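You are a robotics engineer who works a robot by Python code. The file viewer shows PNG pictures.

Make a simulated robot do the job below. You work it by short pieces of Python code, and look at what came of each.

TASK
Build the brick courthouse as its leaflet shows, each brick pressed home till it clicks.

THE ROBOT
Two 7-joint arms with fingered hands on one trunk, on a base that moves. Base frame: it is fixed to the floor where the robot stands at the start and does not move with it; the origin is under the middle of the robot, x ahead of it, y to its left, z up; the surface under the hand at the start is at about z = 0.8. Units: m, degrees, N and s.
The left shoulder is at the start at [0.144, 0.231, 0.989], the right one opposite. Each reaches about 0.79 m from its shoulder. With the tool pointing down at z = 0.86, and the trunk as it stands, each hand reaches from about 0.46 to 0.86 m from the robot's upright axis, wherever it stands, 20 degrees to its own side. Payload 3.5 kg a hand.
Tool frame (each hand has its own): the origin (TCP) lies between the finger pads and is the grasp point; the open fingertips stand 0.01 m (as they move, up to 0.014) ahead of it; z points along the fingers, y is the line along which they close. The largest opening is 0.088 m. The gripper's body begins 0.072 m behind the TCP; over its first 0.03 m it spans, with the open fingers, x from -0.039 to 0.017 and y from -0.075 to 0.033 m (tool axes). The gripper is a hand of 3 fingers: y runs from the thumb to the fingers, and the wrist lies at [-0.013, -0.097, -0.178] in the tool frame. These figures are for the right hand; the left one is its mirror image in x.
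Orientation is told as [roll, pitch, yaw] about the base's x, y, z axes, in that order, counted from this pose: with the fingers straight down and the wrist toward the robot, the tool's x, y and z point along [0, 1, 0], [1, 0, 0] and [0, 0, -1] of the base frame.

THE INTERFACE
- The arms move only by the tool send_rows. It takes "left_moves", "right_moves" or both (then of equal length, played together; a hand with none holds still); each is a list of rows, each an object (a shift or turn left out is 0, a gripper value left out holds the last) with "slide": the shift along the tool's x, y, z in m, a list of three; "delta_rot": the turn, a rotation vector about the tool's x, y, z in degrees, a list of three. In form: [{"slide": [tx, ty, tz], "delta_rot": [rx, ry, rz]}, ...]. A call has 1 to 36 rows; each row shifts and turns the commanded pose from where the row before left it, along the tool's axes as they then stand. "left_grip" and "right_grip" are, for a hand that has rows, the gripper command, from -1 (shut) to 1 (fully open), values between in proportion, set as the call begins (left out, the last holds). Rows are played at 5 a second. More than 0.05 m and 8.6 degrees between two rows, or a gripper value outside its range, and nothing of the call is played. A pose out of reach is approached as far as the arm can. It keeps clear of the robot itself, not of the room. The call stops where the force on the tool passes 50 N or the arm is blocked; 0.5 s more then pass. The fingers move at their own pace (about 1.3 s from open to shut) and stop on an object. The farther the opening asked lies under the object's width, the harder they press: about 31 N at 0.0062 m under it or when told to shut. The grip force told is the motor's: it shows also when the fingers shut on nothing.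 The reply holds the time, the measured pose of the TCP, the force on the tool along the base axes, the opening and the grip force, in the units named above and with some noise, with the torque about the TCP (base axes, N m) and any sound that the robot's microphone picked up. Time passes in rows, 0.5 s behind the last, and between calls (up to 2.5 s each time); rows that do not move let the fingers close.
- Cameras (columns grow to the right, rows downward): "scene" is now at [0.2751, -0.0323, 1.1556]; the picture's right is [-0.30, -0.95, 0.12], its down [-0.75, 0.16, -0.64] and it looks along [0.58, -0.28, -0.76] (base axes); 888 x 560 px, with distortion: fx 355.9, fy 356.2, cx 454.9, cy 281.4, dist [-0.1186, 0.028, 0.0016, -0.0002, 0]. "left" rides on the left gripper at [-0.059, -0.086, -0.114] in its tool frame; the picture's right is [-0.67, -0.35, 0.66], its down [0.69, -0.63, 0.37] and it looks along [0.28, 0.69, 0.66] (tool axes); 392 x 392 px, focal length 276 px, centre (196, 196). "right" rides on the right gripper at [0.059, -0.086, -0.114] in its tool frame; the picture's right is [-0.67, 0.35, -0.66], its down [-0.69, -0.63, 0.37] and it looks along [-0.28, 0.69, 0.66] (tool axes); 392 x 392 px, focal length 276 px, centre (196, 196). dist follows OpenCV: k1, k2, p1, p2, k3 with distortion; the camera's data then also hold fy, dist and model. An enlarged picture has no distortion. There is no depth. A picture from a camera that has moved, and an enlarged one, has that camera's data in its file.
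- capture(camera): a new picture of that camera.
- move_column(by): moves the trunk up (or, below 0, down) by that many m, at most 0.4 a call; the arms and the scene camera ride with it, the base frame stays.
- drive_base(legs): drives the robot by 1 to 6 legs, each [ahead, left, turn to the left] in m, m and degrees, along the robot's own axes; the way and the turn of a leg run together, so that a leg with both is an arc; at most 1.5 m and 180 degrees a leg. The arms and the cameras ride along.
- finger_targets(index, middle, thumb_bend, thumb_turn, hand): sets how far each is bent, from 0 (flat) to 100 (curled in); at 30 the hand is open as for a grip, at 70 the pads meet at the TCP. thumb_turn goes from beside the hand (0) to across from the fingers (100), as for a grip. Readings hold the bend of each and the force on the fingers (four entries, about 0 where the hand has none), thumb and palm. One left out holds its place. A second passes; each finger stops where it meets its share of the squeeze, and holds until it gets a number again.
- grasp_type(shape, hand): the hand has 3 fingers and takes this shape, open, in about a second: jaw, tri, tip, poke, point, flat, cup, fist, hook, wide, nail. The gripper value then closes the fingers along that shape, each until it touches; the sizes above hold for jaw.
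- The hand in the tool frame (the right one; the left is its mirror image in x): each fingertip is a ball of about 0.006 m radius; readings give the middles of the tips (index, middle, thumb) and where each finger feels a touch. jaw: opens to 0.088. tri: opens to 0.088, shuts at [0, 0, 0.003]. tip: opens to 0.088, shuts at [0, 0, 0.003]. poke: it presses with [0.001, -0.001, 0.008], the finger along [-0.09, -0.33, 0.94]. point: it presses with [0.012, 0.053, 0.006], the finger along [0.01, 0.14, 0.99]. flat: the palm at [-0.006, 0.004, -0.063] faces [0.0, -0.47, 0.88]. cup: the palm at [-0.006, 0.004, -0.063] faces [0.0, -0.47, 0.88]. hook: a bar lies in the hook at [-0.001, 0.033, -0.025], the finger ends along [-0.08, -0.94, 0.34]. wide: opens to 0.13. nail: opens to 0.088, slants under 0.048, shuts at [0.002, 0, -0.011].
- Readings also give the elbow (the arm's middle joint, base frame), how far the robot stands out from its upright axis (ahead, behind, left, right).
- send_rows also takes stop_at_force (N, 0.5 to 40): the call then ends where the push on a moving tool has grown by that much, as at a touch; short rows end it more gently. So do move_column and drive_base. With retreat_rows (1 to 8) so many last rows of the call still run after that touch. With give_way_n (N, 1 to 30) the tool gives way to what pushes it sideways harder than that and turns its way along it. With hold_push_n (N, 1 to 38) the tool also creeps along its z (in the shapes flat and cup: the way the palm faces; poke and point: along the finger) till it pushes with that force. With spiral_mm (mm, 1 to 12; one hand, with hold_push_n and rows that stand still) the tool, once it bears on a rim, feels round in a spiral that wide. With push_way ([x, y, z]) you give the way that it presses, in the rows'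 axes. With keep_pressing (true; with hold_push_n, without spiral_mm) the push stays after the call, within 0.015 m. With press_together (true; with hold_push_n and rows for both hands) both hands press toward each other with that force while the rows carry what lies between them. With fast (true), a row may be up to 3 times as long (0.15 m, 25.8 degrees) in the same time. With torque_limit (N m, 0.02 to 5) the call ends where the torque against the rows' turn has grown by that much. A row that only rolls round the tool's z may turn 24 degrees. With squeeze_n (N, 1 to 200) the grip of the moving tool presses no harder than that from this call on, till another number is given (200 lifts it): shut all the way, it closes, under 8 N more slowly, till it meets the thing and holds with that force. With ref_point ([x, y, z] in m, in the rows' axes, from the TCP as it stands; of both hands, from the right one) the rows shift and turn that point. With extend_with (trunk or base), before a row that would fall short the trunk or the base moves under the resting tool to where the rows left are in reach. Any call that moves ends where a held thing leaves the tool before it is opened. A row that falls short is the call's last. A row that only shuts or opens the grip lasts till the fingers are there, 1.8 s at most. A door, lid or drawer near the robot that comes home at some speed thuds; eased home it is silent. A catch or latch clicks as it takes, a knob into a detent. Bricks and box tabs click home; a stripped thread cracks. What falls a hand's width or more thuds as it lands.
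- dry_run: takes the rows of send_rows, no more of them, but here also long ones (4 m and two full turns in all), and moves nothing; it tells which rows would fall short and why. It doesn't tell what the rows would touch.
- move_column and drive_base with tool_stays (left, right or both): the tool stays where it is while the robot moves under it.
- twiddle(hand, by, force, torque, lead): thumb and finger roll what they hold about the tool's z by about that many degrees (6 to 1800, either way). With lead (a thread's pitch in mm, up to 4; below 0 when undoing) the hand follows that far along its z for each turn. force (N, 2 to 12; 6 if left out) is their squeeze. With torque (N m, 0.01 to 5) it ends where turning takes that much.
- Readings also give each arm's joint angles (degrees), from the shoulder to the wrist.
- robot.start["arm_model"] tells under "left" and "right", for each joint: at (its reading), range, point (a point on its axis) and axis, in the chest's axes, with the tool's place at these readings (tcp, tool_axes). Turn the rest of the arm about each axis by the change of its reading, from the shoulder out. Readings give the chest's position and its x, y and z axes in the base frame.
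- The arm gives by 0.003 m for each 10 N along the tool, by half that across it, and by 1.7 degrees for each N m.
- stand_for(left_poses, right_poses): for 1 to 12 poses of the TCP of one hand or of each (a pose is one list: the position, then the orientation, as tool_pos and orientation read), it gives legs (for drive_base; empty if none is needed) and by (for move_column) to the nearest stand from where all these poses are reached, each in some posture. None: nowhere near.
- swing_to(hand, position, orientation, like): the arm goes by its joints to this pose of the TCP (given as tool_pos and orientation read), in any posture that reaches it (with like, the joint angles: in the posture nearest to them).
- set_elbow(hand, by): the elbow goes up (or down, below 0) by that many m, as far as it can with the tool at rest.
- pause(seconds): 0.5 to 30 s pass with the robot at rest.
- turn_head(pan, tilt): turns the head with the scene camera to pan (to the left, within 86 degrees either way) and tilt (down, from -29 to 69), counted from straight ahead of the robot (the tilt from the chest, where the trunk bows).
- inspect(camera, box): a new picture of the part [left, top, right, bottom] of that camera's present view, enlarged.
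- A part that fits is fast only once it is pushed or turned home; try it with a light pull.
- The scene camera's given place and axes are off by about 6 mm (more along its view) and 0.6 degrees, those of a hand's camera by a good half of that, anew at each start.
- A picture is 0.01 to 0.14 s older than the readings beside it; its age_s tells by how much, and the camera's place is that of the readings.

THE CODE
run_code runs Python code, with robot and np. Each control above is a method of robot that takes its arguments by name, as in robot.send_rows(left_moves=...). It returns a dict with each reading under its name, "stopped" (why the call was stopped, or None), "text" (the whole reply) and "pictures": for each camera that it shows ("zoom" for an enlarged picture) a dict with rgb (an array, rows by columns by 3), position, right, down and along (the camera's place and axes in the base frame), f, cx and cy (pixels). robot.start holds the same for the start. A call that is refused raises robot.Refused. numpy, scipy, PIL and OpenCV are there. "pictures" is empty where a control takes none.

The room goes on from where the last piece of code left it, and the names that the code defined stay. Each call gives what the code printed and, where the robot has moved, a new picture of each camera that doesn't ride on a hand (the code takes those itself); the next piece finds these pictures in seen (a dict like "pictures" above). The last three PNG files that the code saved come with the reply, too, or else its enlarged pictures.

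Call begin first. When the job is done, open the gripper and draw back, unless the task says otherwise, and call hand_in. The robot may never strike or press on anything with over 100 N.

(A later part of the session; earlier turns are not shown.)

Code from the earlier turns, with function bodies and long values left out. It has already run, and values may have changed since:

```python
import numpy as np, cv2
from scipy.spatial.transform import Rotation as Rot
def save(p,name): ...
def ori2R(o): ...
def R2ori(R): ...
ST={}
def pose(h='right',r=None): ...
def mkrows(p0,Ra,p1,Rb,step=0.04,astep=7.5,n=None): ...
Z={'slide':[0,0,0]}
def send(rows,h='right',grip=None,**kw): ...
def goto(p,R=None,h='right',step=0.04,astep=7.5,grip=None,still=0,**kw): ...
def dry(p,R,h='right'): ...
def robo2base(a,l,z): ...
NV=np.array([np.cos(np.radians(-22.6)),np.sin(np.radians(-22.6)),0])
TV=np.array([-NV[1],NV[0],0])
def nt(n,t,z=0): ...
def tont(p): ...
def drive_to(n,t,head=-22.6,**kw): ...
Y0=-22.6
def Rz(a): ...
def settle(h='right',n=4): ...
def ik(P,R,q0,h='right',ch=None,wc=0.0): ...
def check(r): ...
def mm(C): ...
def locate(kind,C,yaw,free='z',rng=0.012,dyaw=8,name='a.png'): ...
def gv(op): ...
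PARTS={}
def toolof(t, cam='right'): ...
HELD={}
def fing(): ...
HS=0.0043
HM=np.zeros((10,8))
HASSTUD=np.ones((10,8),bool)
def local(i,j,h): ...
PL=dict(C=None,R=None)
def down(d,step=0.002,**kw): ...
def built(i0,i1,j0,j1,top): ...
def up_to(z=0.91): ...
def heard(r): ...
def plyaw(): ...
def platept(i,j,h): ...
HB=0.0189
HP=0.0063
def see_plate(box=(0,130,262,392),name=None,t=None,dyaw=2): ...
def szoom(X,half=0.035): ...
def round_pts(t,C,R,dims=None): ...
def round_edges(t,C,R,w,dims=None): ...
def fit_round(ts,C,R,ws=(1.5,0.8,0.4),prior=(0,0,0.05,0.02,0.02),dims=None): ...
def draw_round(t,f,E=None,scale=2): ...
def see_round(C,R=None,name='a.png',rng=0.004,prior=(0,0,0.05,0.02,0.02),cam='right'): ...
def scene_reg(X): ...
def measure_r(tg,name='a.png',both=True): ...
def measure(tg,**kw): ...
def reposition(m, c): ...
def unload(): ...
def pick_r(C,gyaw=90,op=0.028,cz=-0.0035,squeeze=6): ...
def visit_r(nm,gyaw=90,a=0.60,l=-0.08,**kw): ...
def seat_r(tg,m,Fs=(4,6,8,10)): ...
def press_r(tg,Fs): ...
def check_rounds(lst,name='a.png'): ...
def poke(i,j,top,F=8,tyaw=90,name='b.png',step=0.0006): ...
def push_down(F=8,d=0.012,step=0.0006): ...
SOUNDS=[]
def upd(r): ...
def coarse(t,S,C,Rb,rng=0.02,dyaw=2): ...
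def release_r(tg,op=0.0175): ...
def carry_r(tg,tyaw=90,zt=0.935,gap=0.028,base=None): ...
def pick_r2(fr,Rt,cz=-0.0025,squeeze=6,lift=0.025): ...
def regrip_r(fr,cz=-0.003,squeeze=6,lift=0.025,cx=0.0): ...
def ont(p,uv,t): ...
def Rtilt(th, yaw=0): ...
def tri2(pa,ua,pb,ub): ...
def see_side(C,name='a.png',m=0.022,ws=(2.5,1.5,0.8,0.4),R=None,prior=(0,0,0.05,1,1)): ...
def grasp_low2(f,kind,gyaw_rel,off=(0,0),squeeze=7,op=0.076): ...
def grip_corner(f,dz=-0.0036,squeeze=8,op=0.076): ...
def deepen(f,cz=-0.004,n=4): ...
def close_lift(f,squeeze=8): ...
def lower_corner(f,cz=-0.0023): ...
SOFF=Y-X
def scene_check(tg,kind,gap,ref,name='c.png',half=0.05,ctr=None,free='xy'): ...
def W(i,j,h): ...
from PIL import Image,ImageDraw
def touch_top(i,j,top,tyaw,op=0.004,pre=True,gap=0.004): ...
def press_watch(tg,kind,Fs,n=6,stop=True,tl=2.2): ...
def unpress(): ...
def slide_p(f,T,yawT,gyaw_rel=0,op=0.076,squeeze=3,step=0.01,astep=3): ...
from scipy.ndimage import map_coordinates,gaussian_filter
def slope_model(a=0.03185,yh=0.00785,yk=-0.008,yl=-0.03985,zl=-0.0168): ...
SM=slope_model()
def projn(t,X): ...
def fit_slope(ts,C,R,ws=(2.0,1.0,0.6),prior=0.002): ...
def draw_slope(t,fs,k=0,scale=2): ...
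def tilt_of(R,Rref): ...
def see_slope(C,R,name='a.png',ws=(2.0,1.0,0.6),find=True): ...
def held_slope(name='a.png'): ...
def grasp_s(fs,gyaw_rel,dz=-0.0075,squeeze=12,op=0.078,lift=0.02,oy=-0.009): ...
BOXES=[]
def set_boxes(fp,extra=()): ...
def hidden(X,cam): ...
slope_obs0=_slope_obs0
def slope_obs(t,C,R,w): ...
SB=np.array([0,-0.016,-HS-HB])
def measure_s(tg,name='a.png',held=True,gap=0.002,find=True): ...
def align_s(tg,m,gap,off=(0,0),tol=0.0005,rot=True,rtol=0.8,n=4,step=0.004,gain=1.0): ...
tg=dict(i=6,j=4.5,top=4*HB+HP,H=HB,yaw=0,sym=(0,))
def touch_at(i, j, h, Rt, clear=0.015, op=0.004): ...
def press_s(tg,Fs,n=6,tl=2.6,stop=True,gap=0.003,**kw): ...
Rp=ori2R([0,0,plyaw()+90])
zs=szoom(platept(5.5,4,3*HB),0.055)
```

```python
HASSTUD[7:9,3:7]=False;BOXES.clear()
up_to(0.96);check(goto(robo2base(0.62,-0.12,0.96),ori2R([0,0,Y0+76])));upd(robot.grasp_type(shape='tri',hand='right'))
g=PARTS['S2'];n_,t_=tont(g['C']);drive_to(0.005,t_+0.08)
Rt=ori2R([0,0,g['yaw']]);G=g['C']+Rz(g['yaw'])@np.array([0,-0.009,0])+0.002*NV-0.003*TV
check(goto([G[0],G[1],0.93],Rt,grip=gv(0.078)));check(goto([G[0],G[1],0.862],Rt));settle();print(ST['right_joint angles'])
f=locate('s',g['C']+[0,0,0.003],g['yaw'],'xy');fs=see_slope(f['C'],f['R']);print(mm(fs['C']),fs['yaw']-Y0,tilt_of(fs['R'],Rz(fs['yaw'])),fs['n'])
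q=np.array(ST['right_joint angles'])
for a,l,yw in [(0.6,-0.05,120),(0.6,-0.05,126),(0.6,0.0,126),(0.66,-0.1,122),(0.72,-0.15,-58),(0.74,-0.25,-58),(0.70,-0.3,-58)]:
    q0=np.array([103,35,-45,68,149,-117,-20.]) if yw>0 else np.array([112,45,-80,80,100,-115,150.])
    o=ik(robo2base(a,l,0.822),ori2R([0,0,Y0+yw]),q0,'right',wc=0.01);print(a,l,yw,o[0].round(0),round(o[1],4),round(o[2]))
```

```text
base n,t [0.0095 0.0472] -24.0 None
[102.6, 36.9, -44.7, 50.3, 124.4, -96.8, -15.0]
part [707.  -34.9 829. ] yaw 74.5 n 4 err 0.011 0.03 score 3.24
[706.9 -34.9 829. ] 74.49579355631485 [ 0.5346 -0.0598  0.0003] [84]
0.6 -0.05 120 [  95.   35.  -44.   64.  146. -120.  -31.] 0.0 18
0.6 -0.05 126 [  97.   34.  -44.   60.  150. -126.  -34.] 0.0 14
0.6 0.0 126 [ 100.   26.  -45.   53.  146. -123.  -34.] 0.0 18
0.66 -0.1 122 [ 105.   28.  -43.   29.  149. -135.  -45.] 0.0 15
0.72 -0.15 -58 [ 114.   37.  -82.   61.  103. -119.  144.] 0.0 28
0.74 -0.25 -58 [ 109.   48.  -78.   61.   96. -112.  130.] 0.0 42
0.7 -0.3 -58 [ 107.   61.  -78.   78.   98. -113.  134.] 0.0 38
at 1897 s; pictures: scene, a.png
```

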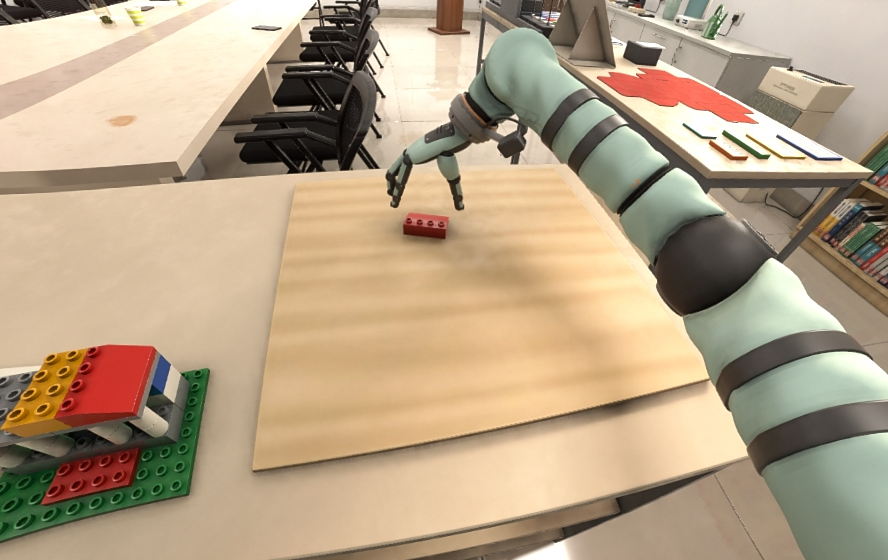

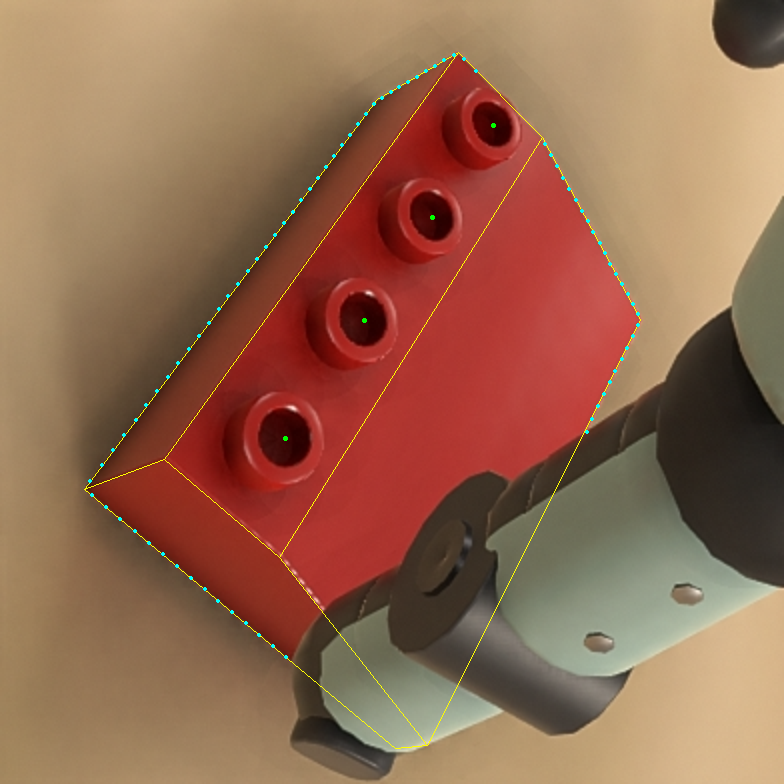

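```python
fs=grasp_s(fs,0)
RT=Rz(Y0+120);R1=RT@HELD['R'].T;T=nt(0.60,-0.01,0.829)
check(goto(T-R1@HELD['c']+[0,0,0.02],R1,step=0.015,astep=5));check(goto(T-R1@HELD['c']+[0,0,0.005],R1,step=0.005));settle();print(ST['right_joint angles'])
fs=held_slope()
r=down(0.010,0.001,stop_at_force=2);print(r['stopped'] is not None,r['right_ft_force']);settle();fs=held_slope()
```

```text
[707.6 -33.8 829.1] 74.5 [85] [4]
in tool [ 7.3  1.  -5.4]
closed 0 0.0587 11.7 [-0.1, 0.1, 0.2]
   tips [[7.2, 35.5, 2.4], [-6.1, 35.6, 3.1], [-0.2, -35.9, 2.8]] forces [5.8, 5.4, 0.0, 0.0, 11.3, 0.0] open 0.0587 gf 11.7 ['right_touch: [[0.0072, 0.0311, 0.0032], [-0.0066, 0.031, 0.0032], [0.001, -0.0327, 0.0033]]']
   tips [[7.2, 35.5, 2.4], [-6.1, 35.6, 3.1], [-0.2, -35.9, 2.8]] forces [5.8, 5.5, 0.1, 0.1, 11.2, 0.1] open 0.0587 gf 11.9 ['right_touch: [[0.0068, 0.0308, 0.0029], [-0.0065, 0.0312, 0.0035], [-0.0003, -0.0322, 0.0038]]']
slope [709.9 -33.1 847.3] yaw 74.4 tilt [ 0.14  0.04 -0.  ] c [ 7.2  1.7 -5.8] 0.052 [71] [4]
[97.2, 35.6, -45.4, 64.8, 146.5, -118.5, -29.8]
slope [598.8 -10.6 835.1] yaw 119.7 tilt [-0.1   0.27  0.  ] c [ 7.8  1.6 -5.9] 0.049 [71] [4]
True [0.7, 0.0, 1.1]
slope [600.1  -8.9 828.3] yaw 120.4 tilt [ 0.4   0.16 -0.  ] c [ 7.3  1.5 -5.9] 0.049 [72] [4]
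at 1914 s; pictures: scene, a.png
```

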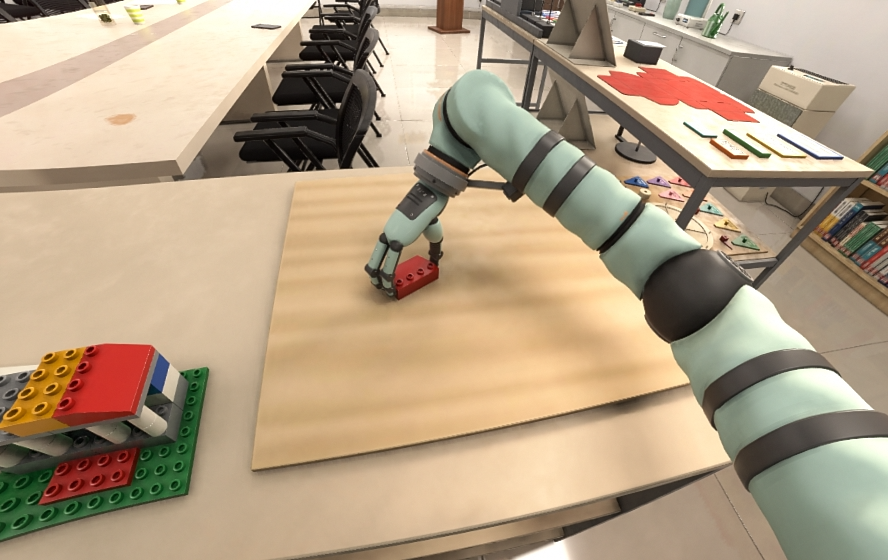

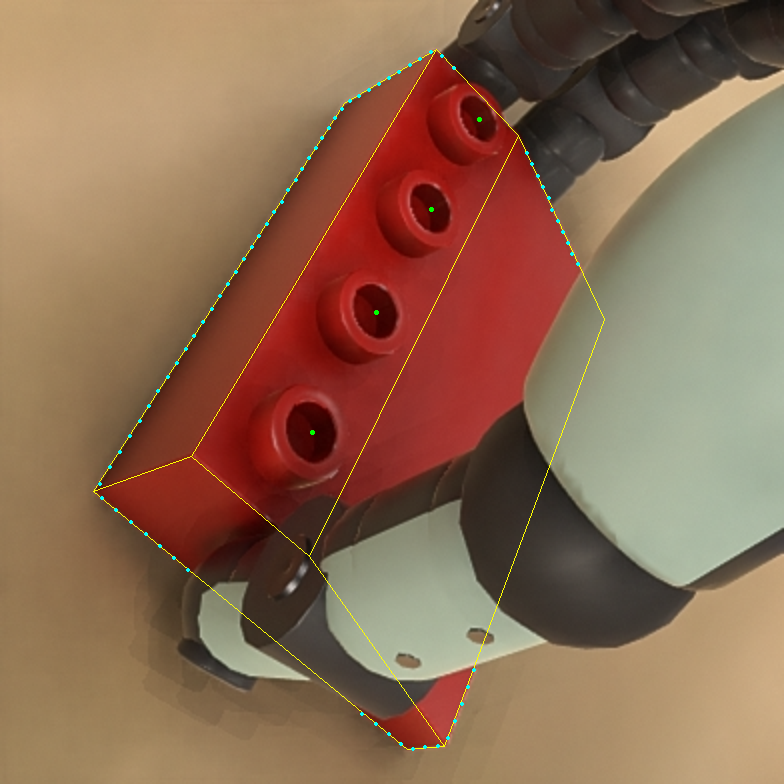

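```python
r=send([Z]*3,grip=-1,squeeze_n=2);r=send([Z]*4,grip=gv(0.08),squeeze_n=200);upd(robot.pause(seconds=0.5))
P,R=pose();r=goto(P+[0,0,0.035],step=0.006);print(r['stopped']);up_to(P[2]+0.035);settle()
fs=see_slope(fs['C'],fs['R'],name='b.png');Cs,Rs=fs['C'].copy(),fs['R'].copy();print(mm(Cs),fs['yaw']-Y0)
up_to(0.95);check(goto(robo2base(0.64,-0.16,0.95),ori2R([0,0,Y0+40])))
drive_to(-0.115,0.19)
check(goto(robo2base(0.70,-0.2,0.93),ori2R([0,0,Y0-20])))
Rt=ori2R([0,0,fs['yaw']-180]);G=Cs+Rs@np.array([0,-0.009,0])
print(dry([G[0],G[1],0.865],Rt,'right')['text'][:120])
check(goto([G[0],G[1],0.90],Rt));check(goto([G[0],G[1],0.865],Rt));settle();print(ST['right_joint angles'])
f=locate('s',Cs,fs['yaw'],'xy',rng=0.007,dyaw=4);fs=see_slope(f['C'],f['R']);print(mm(fs['C']),fs['yaw']-Y0,tilt_of(fs['R'],Rz(fs['yaw'])),fs['n'],fs['ns'])
```

```text
None
[600.7 -10.3 829.2] 119.72012049062934
base n,t [-0.1184  0.1921] -23.8 None
every row is in reach
right fingertips at the last pose, as now bent (base frame): [[0.571, -0.285, 0.863], [0.557, -0.2
[119.4, 41.8, -84.4, 60.2, 109.1, -120.9, 141.5]
part [601.5 -12.7 829.2] yaw 119.68 n 4 err 0.01 0.03 score 2.94
[601.4 -13.1 828.6] 119.99416623301593 [-0.6832  0.0733  0.0004] [95] [4]
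at 1931 s; pictures: scene, b.png, a.png
```

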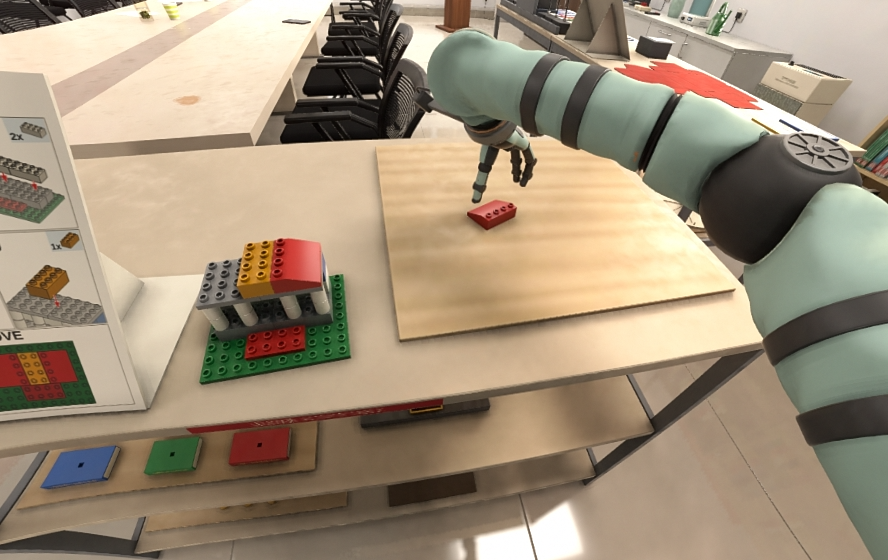

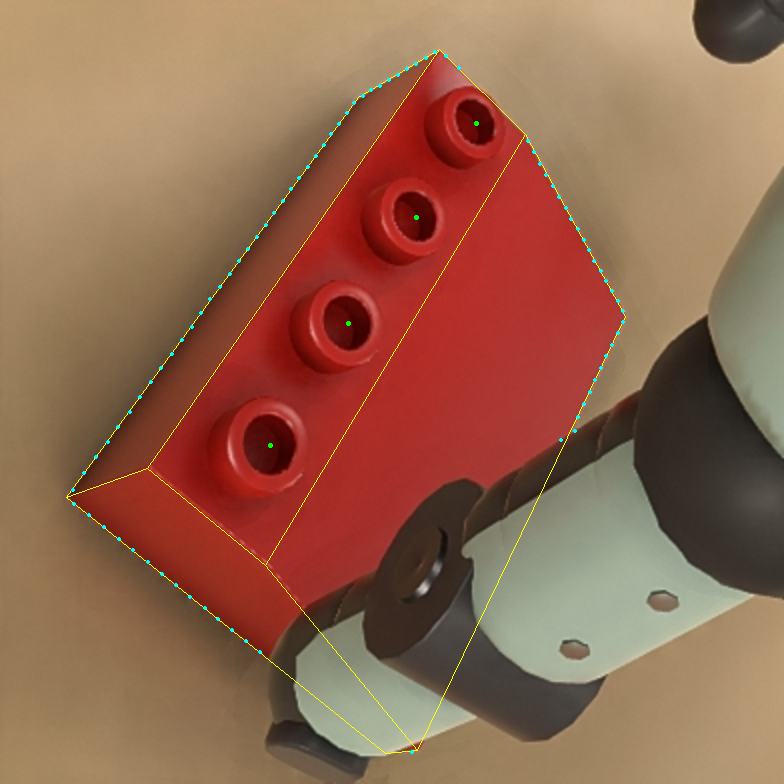

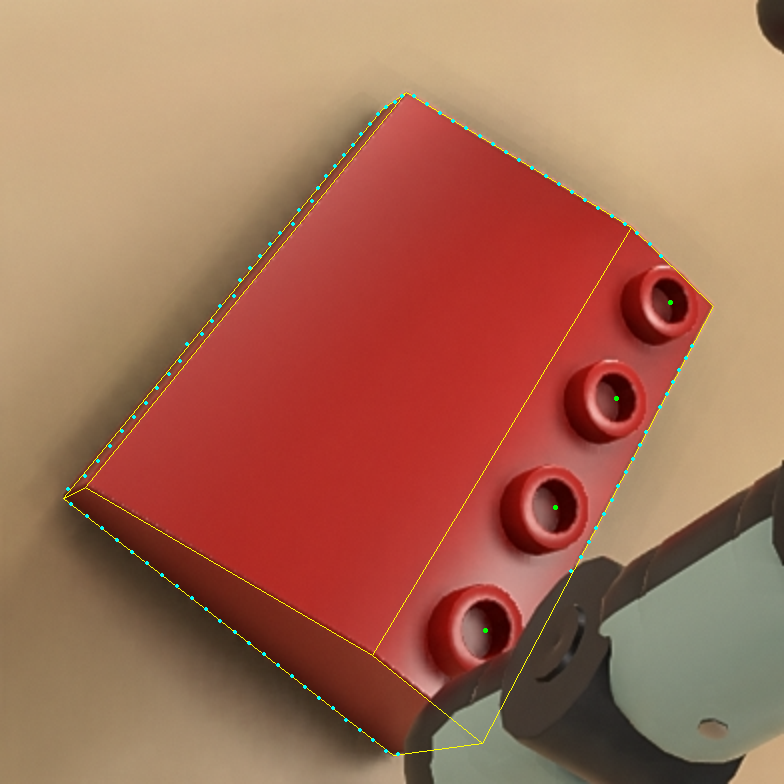

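```python
fs=grasp_s(fs,-180,dz=-0.008)
```

```text
[600.7 -13.2 829.3] 119.6 [84] [3]
in tool [-7.2  2.2 -6.7]
closed 0 0.0586 11.7 [-0.1, 0.2, -0.6]
   tips [[7.3, 35.1, 2.6], [-7.0, 34.6, 3.2], [-0.1, -36.6, 2.8]] forces [5.4, 6.2, 0.1, 0.0, 11.5, 0.0] open 0.0586 gf 11.7 ['right_touch: [[0.0069, 0.0317, 0.0028], [-0.0075, 0.0309, 0.0024], [0.0, -0.0319, 0.0026]]']
   tips [[7.3, 35.1, 2.6], [-7.0, 34.6, 3.2], [-0.1, -36.6, 2.8]] forces [5.5, 6.2, 0.0, 0.0, 11.6, 0.1] open 0.0586 gf 11.4 ['right_touch: [[0.0069, 0.0315, 0.0029], [-0.0068, 0.031, 0.0033], [-0.0004, -0.0322, 0.0032]]']
slope [602.1 -12.1 849.9] yaw 119.3 tilt [-0.31 -0.06 -0.  ] c [-7.  2. -7.] 0.043 [75] [3]
at 1940 s; pictures: scene, a.png
```

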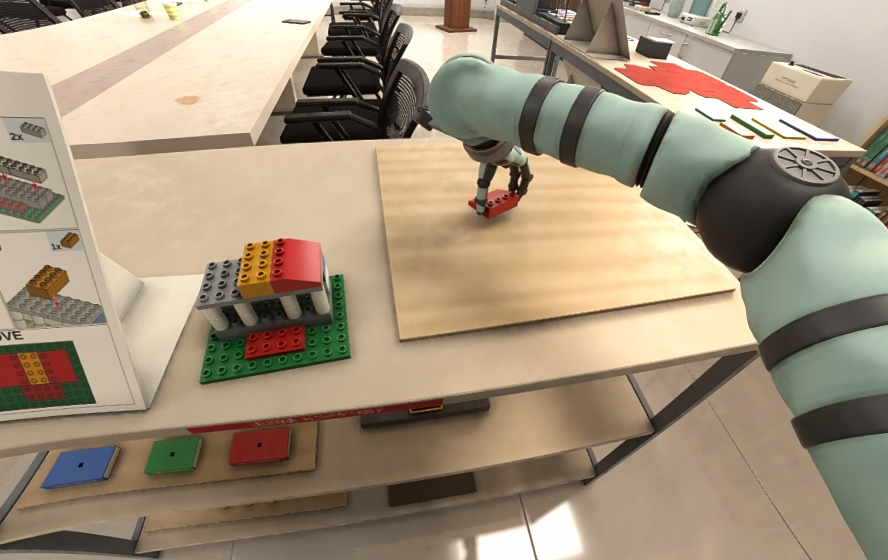

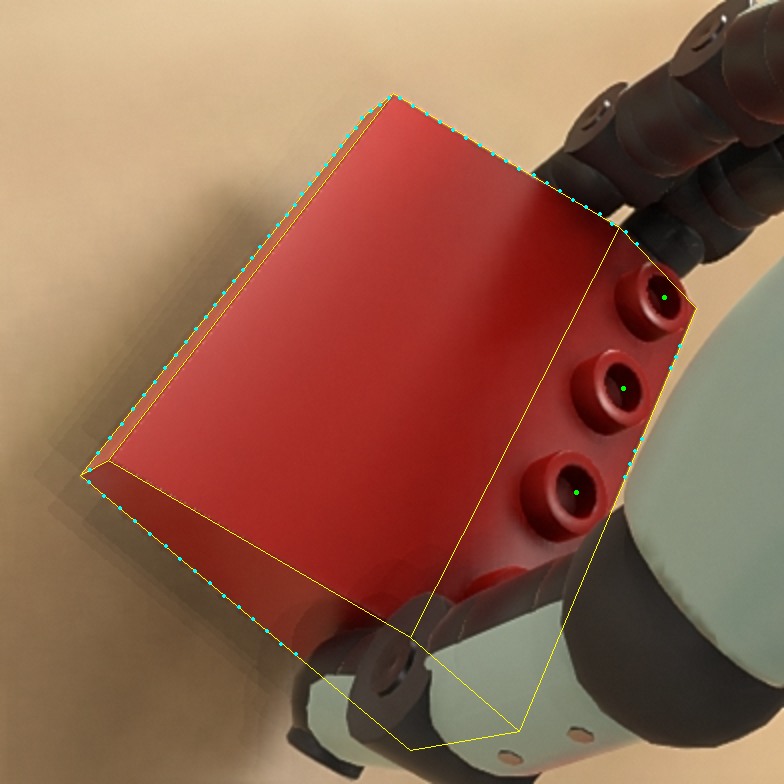

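```python
tg=dict(i=3,j=4.5,top=4*HB+HP,H=HB,yaw=180,sym=(0,))
up_to(0.90);check(goto(robo2base(0.64,-0.14,0.96),ori2R([0,0,Y0+5]),step=0.02,astep=5))
drive_to(-0.17,0.425)
R1=PL['R']@Rz(tg['yaw'])@HELD['R'].T;P1=platept(tg['i'],tg['j'],tg['top']+0.034)-R1@HELD['c']+0.004*PL['R'][:,1];print(mm(P1),R2ori(R1))
check(goto([P1[0],P1[1],0.96],R1,step=0.02));check(goto(P1,R1,step=0.008));settle();print(ST['right_joint angles'])
m=measure_s(tg)
zs=szoom(platept(3.5,4.5,4*HB),0.055);save(zs,'c.png')
```

```text
base n,t [-0.1648  0.4294] -23.8 None
[451.2 336.  917.6] [ -0.2791  -0.061  -16.7095]
[114.1, 56.7, -65.0, 102.3, 101.5, -102.3, 96.5]
err n,t,z [-1.66  5.23 31.35] rot [-2.46 -2.55  0.36] | c [-7.8  2.7 -5.5] studs 25 fit 0.060/0.092 [71][3] plate [441.9 301.  809.4] 5.82 F [0.1, 0.1, -0.5]
at 1950 s; pictures: scene, a.png, c.png
```

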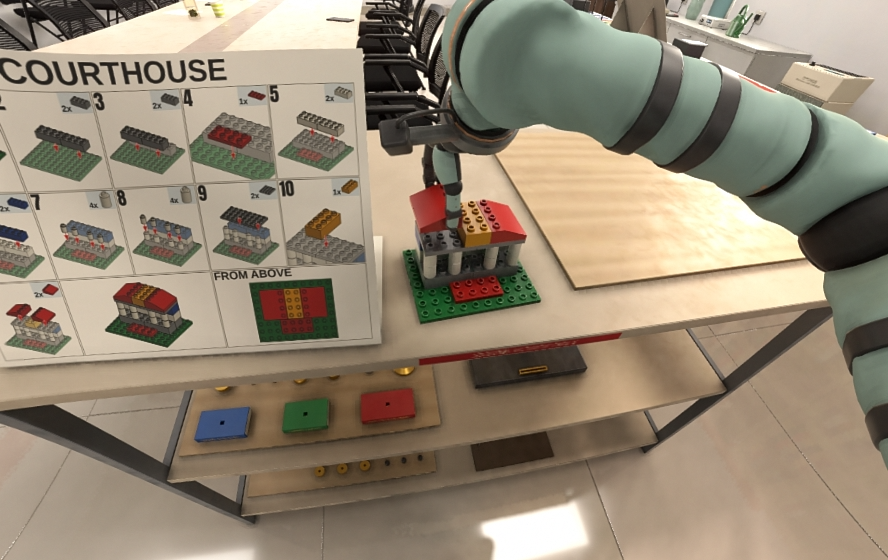

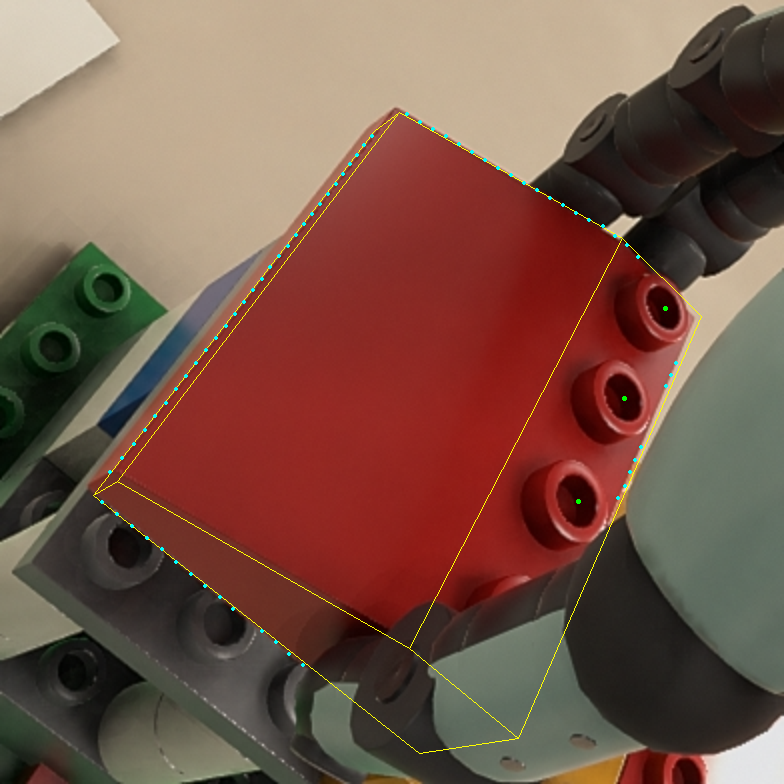

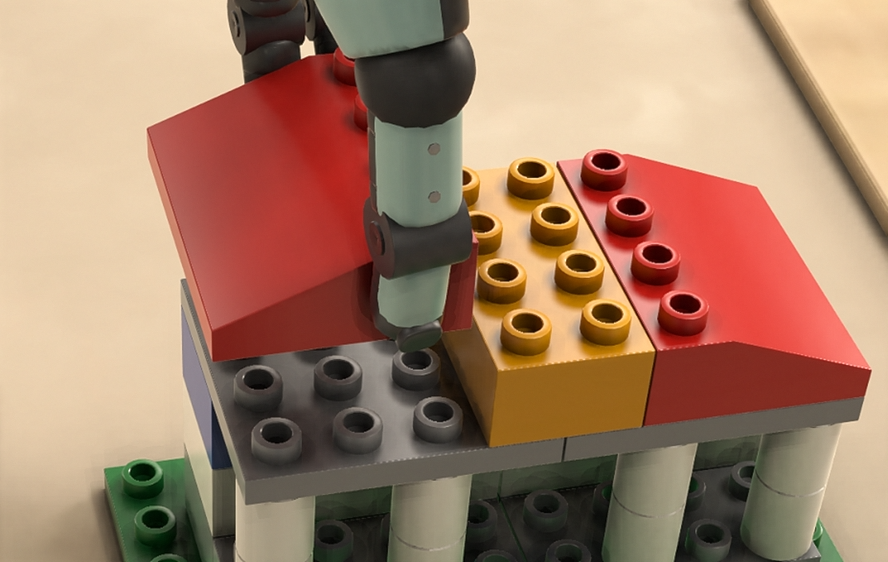

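```python
from scipy.signal import find_peaks
LOWC=[e for e in SM if abs(e[0][1]+0.03985)<1e-6 and abs(e[1][1]+0.03985)<1e-6 and abs(e[0][0]-e[1][0])>0.05]
LOWC.sort(key=lambda e:-e[0][2])
def slope_obs(t,C,R,w):
    ob=[o for o in slope_obs0(t,C,R,w) if not hidden(C+R@o[0],t['position'])]
    A,B=LOWC[0][:2];v=t['position']-(C+R@(A+B)/2);v/=np.linalg.norm(v);fl=(R@np.array([0,-1,0.]))@v
    if 0.05<fl<0.42:
        ob=[o for o in ob if not(abs(o[0][1]+0.03985)<1e-6)]
        sc=t['f']/np.linalg.norm(C-t['position'])*0.001;ss=(np.arange(30)+0.5)/30;X=A+ss[:,None]*(B-A);Xb=X.copy();Xb[:,2]=-HS-HB
        U=projn(t,X@R.T+C);Ub=projn(t,Xb@R.T+C);d=U[-1]-U[0];d/=np.linalg.norm(d);nn=np.array([-d[1],d[0]])
        if nn@(Ub-U).mean(0)<0: nn=-nn
        for x,xb,u,ub in zip(X,Xb,U,Ub):
            sep=(ub-u)@nn;o=np.arange(-w*sc-1,sep+w*sc+1,0.25)
            def smp(img,q): p=u+q[:,None]*nn;return map_coordinates(img,[p[:,1],p[:,0]],order=1,mode='nearest')
            g=np.sqrt(sum((smp(t['ims'][...,c],o+0.6)-smp(t['ims'][...,c],o-0.6))**2 for c in range(3)));pk,_=find_peaks(g,height=4);best=None
            for a in pk:
                for b in pk:
                    if 0.65*sep<o[b]-o[a]<1.4*sep and smp(t['ch'],np.array([o[a]-2.5]))[0]>0.17 and (best is None or g[a]*g[b]>best[0]): best=(g[a]*g[b],a,b)
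            if best: ob+= [(x,u+o[best[1]]*nn,nn,sc),(xb,ub+(o[best[2]]-sep)*nn,nn,sc)]
    return ob
HELD.update(c=fs['Rt'].T@(fs['C']-fs['P']),R=fs['Rt'].T@fs['R'])
m=measure_s(tg);m=measure_s(tg)
zs=szoom(platept(3.5,4.5,4*HB),0.055)
X=m['fs']['C']+SOFF;BOXES.clear();fz=fit_slope([zs],X,m['fs']['R'],ws=(3,2,1,0.6));print(tilt_of(fz['R'],m['RT']),fz['n'],fz['ns'],fz['err']);Image.fromarray(draw_slope(zs,fz,scale=1)).save('c.png')
```

```text
err n,t,z [-3.61  6.99 33.54] rot [-0.73 -0.28 -0.21] | c [-6.7  1.6 -7.3] studs 25 fit 0.053/0.043 [98][3] plate [441.9 301.  809.4] 5.81 F [0.1, 0.1, -0.5]
err n,t,z [-3.65  7.   33.54] rot [-0.76 -0.22 -0.25] | c [-6.7  1.5 -7.3] studs 25 fit 0.055/0.039 [100][3] plate [441.9 301.  809.4] 5.82 F [0.1, 0.1, -0.5]
[ 1.0365  0.5698 -0.2654] [103] [0] 0.038086121958949344
at 1950 s; pictures: a.png, c.png
```

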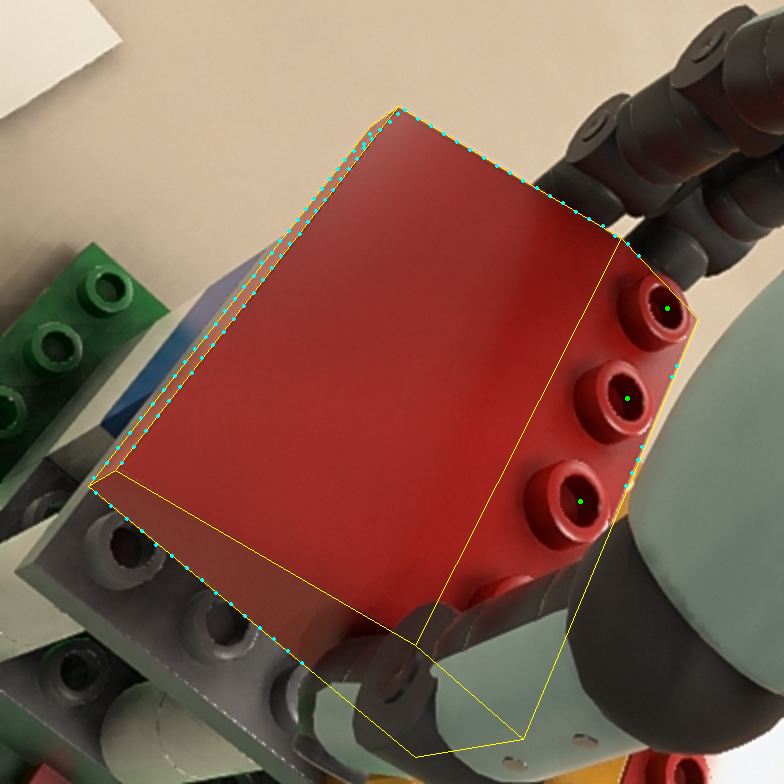

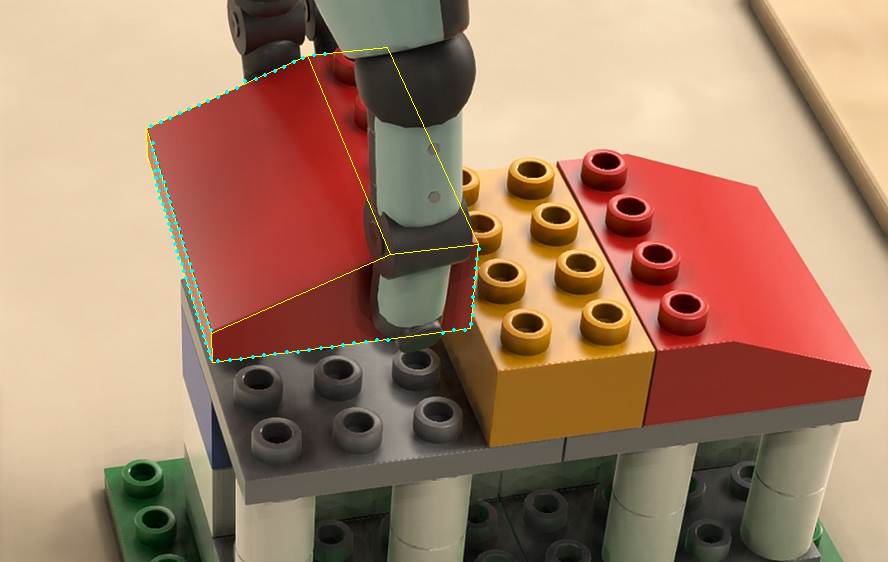

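```python
m=align_s(tg,m,0.026,off=(0,0.003),tol=0.001,n=2,rtol=0.7)
assert m['e'][1]>0.0017
m=align_s(tg,m,0.015,off=(0,0.0028),tol=0.001,n=1,rot=False)
m=align_s(tg,m,0.008,off=(0,0.002),tol=0.0007,n=2,rot=False)
zs=szoom(platept(3,4.5,3.6*HB),0.045);save(zs,'c.png')
```

```text
err n,t,z [-0.03  2.6  26.19] rot [0.47 0.31 0.25] | c [-6.7  1.5 -7.4] studs 18 fit 0.030/0.030 [97][3] plate [441.6 299.6 808.6] 5.74 F [-1.2, 1.1, -0.2]
err n,t,z [-0.18  3.56 15.04] rot [-0.09 -0.09  0.19] | c [-6.7  1.5 -7.4] studs 23 fit 0.063/0.043 [98][3] plate [441.7 300.3 807.9] 5.72 F [-1.1, 0.9, 0.1]
err n,t,z [-0.59  2.42  9.09] rot [0.57 0.22 0.19] | c [-6.6  1.4 -7.5] studs 20 fit 0.039/0.083 [97][3] plate [441.1 299.  807.7] 5.53 F [0.4, -1.0, -0.2]
err n,t,z [0.33 2.05 7.51] rot [0.64 0.33 0.15] | c [-6.6  1.3 -7.5] studs 20 fit 0.032/0.079 [97][3] plate [442.5 299.9 809.1] 5.68 F [0.7, 1.3, -0.3]
at 1955 s; pictures: scene, a.png, c.png
```

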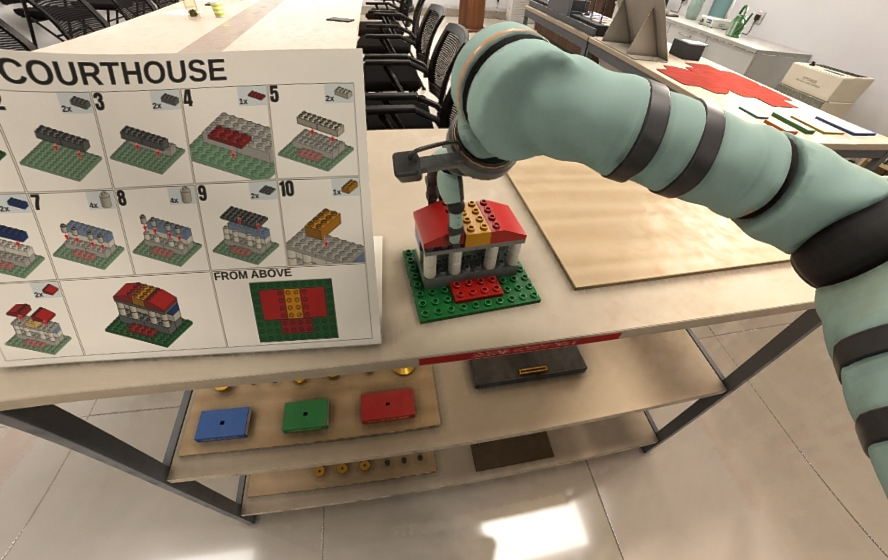

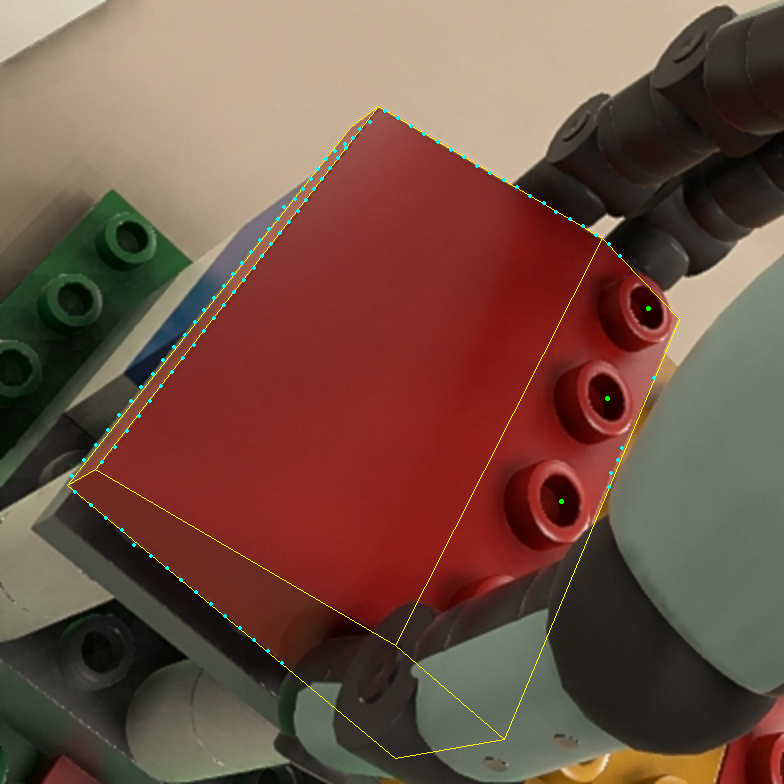

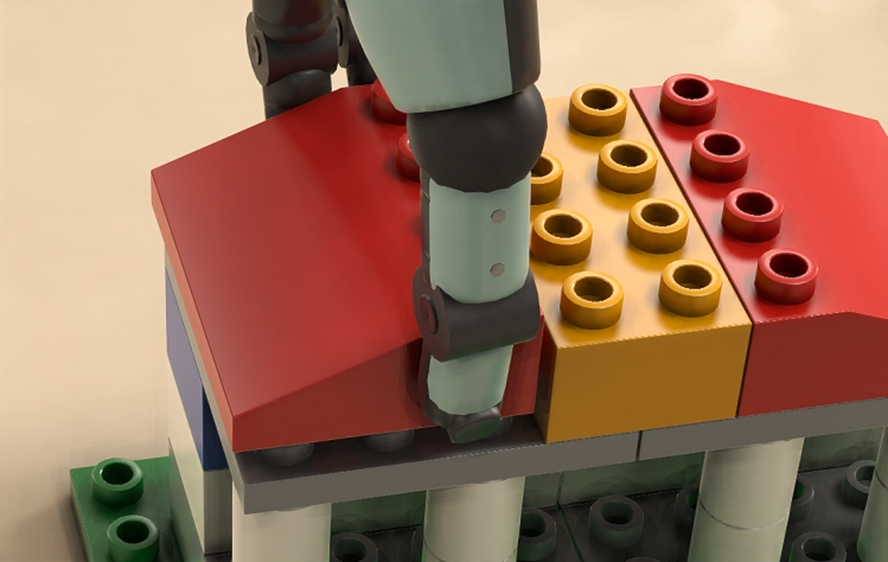

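```python
import inspect as _i
print(tg)
m=measure_s(tg)
```

```text
{'i': 3, 'j': 4.5, 'top': 0.0819, 'H': 0.0189, 'yaw': 180, 'sym': (0,)}
err n,t,z [0.32 2.06 7.5 ] rot [0.69 0.32 0.21] | c [-6.6  1.3 -7.5] studs 20 fit 0.032/0.087 [95][3] plate [442.5 299.9 809.1] 5.69 F [0.7, 1.3, -0.3]
at 1955 s; pictures: a.png
```

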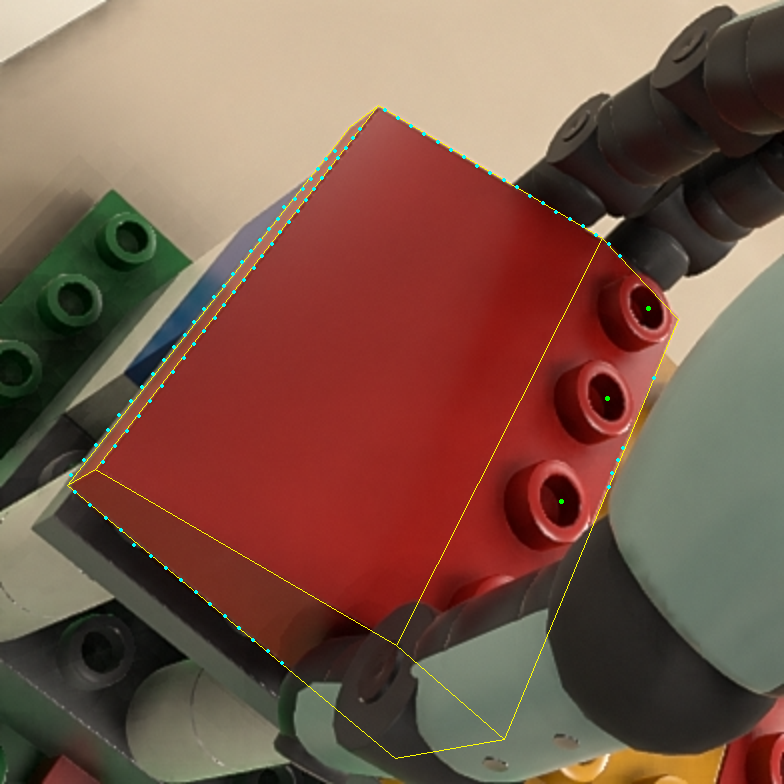

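```python
m=align_s(tg,m,0.007,off=(0,0.001),tol=0.0006,n=2,rot=True,rtol=0.5)
m=align_s(tg,m,0.0062,off=(0,0.0001),tol=0.00035,n=5,rot=False,gain=0.8)
```

```text
err n,t,z [0.35 0.4  6.61] rot [ 0.05 -0.    0.28] | c [-6.7  1.5 -7.4] studs 19 fit 0.037/0.038 [101][3] plate [442.8 299.6 808.1] 5.63 F [0.3, 0.1, 0.1]
err n,t,z [-1.8   1.45  7.48] rot [ 0.25  1.16 -2.35] | c [-5.9  0.1 -8.8] studs 20 fit 0.036/0.195 [95][3] plate [442.2 299.2 808.6] 5.65 F [-0.1, 0.3, -1.1]
err n,t,z [-0.84  0.55  6.6 ] rot [ 0.84  1.23 -1.17] | c [-6.2  0.4 -8.3] studs 19 fit 0.028/0.153 [95][3] plate [443.8 298.9 809.4] 5.34 F [0.2, 0.1, 0.4]
err n,t,z [-0.86  0.56  6.5 ] rot [ 0.69  1.11 -1.15] | c [-6.2  0.4 -8.3] studs 19 fit 0.043/0.141 [96][3] plate [443.7 298.9 809.5] 5.38 F [-0.2, 0.3, -0.2]
err n,t,z [-1.35  0.91  7.1 ] rot [ 0.38  1.51 -1.29] | c [-6.2  0.2 -8.7] studs 20 fit 0.040/0.160 [97][3] plate [445.8 297.  809.2] 5.60 F [0.2, 1.3, -1.6]
err n,t,z [-1.01  0.69  6.51] rot [-0.09  1.36 -1.22] | c [-6.2  0.2 -8.6] studs 20 fit 0.023/0.132 [96][3] plate [445.2 297.4 809.2] 5.72 F [-0.3, 0.6, 0.6]
at 1962 s; pictures: scene, a.png
```

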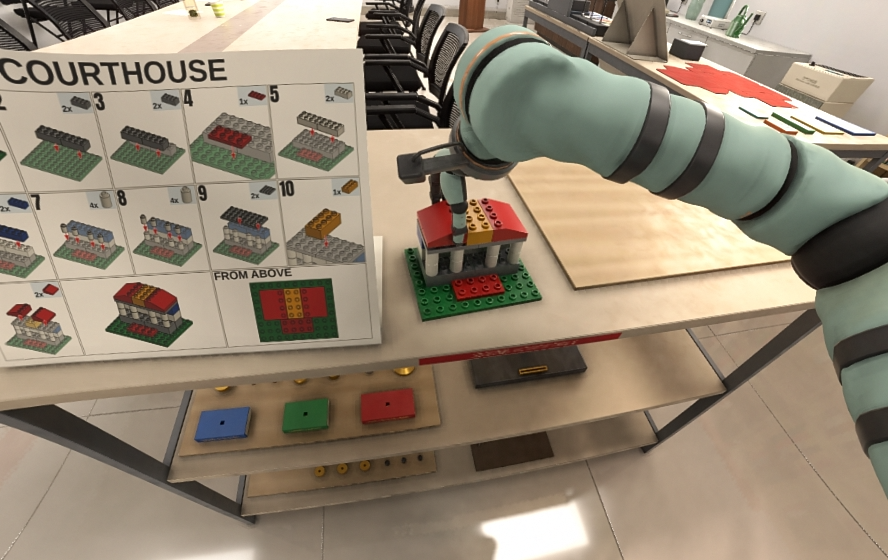

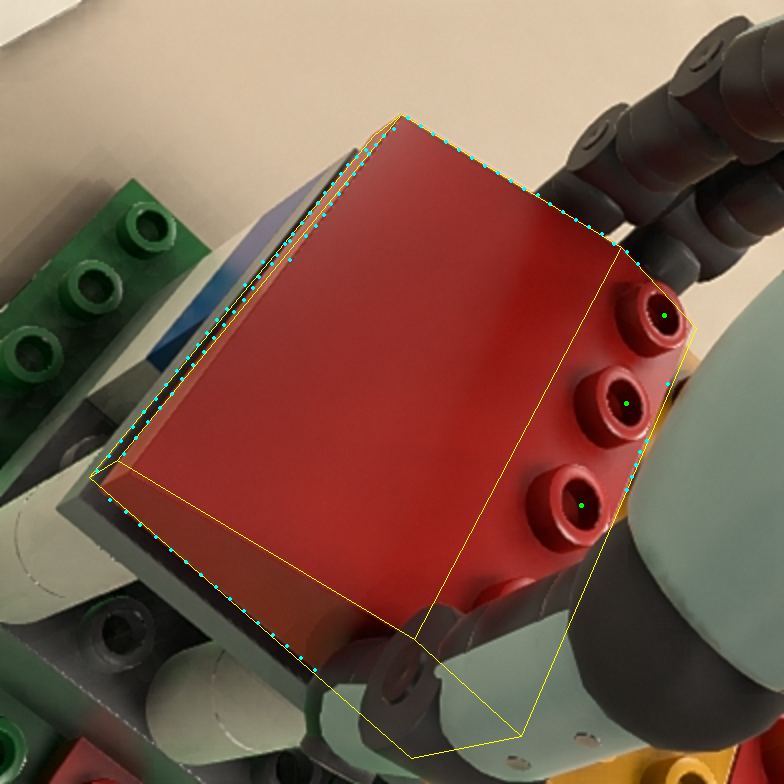

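```python
for g in (0.005,0.0058):
    v=measure_s(tg,name='b.png',held=False,gap=g,find=False)
```

```text
err n,t,z [-1.02  0.68  6.51] rot [-0.15  1.29 -1.24] | c [-6.2  0.2 -8.6] studs 20 fit 0.033/0.154 [100][3] plate [445.2 297.4 809.2] 5.71 F [-0.3, 0.6, 0.6]
err n,t,z [-1.31  0.88  6.9 ] rot [ 0.22  1.69 -1.09] | c [-6.1  0.1 -8.9] studs 20 fit 0.028/0.164 [98][3] plate [445.2 297.4 809.2] 5.72 F [-0.3, 0.6, 0.6]
at 1962 s; pictures: b.png
```

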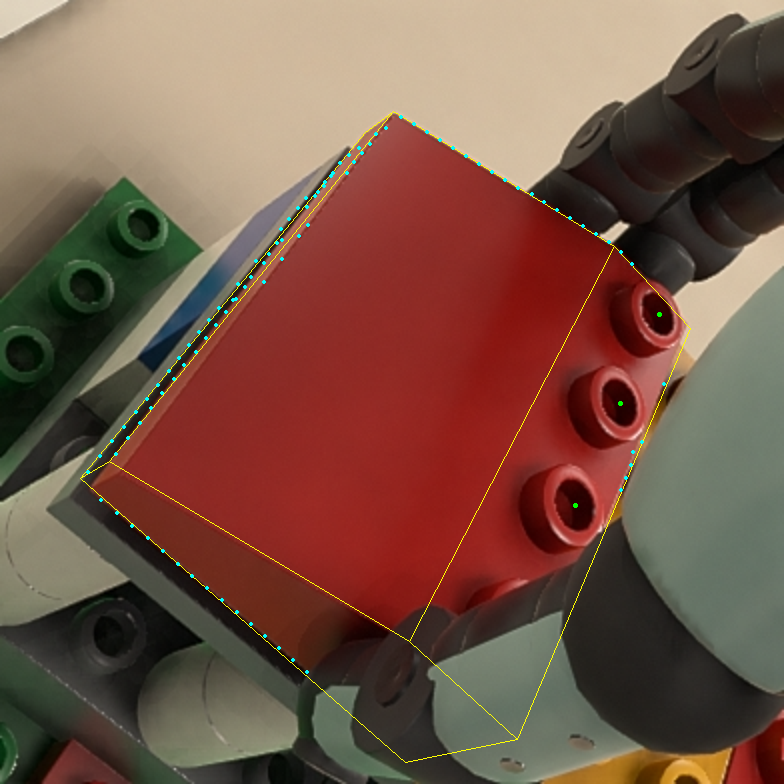

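```python
def meas_n(tg,c=None,gap=None,ws=(0.7,0.5,0.4),name='a.png'):
    fp=see_plate();set_boxes(fp);P,R=toolof(fp['t'])
    T=fp['C']+fp['R']@local(tg['i'],tg['j'],tg['top']);RT=fp['R']@Rz(tg['yaw'])
    C0=P+R@c if c is not None else T+[0,0,gap]
    e0=fp['R'].T@(C0-T);print('prior err',(e0*1000).round(2))
    fs=see_slope(C0,RT,name,ws=ws,find=False)
    B=fs['C']+fs['R']@SB;TB=T+RT@SB;e=fp['R'].T@(B-TB);er=np.degrees(Rot.from_matrix(fp['R'].T@fs['R']@RT.T@fp['R']).as_rotvec())
    print(f"err n,t,z {(e*1000).round(2)} rot {er.round(2)} | c {(fs['Rt'].T@(fs['C']-fs['P'])*1000).round(1)} studs {len(fp['k'])} fit {fp['err']:.3f}/{fs['err']:.3f} {fs['n']}{fs['ns']} plate {mm(fp['C'])} {fp['yaw']-Y0:.2f} F {ST['right_ft_force']}")
    return dict(e=e,er=er,P=P,R=R,B=B,TB=TB,RT=RT,fs=fs,fp=fp)
m=meas_n(tg,c=np.array([-6.7,1.5,-7.4])*0.001)
```

```text
prior err [0.49 0.21 5.36]
err n,t,z [-1.29  0.8   6.8 ] rot [-0.06  1.46 -1.21] | c [-6.1 -0.  -8.9] studs 20 fit 0.023/0.155 [91][3] plate [445.2 297.4 809.2] 5.72 F [-0.3, 0.6, 0.6]
at 1962 s; pictures: a.png
```

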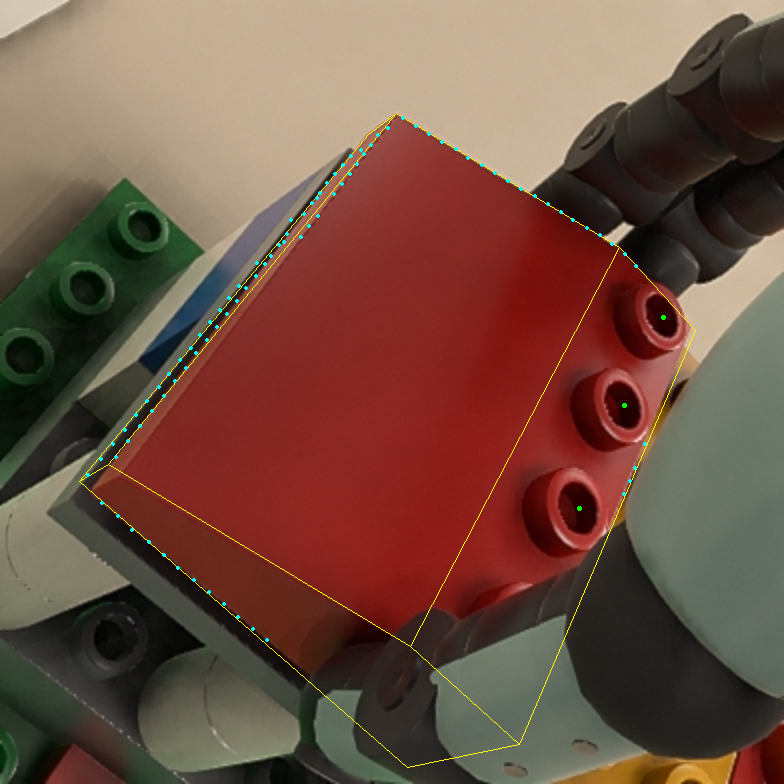

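```python
src=_i.getsource(slope_obs).replace("and smp(t['ch'],np.array([o[a]-2.5]))[0]>0.17","and smp(t['ch'],np.array([o[a]-2.5]))[0]>0.17 and smp(t['ch'],np.array([(o[a]+o[b])/2]))[0]>0.12 and smp(t['ims'][...,0],np.array([(o[a]+o[b])/2]))[0]>70")
exec(src)
m=meas_n(tg,c=np.array([-6.7,1.5,-7.4])*0.001,ws=(1.2,0.8,0.5))
```

```text
prior err [0.5  0.19 5.35]
err n,t,z [-0.15  0.01  5.48] rot [0.93 0.53 0.39] | c [-7.3  1.2 -7.3] studs 20 fit 0.029/0.032 [97][3] plate [445.2 297.4 809.2] 5.72 F [-0.3, 0.6, 0.6]
at 1962 s; pictures: a.png
```

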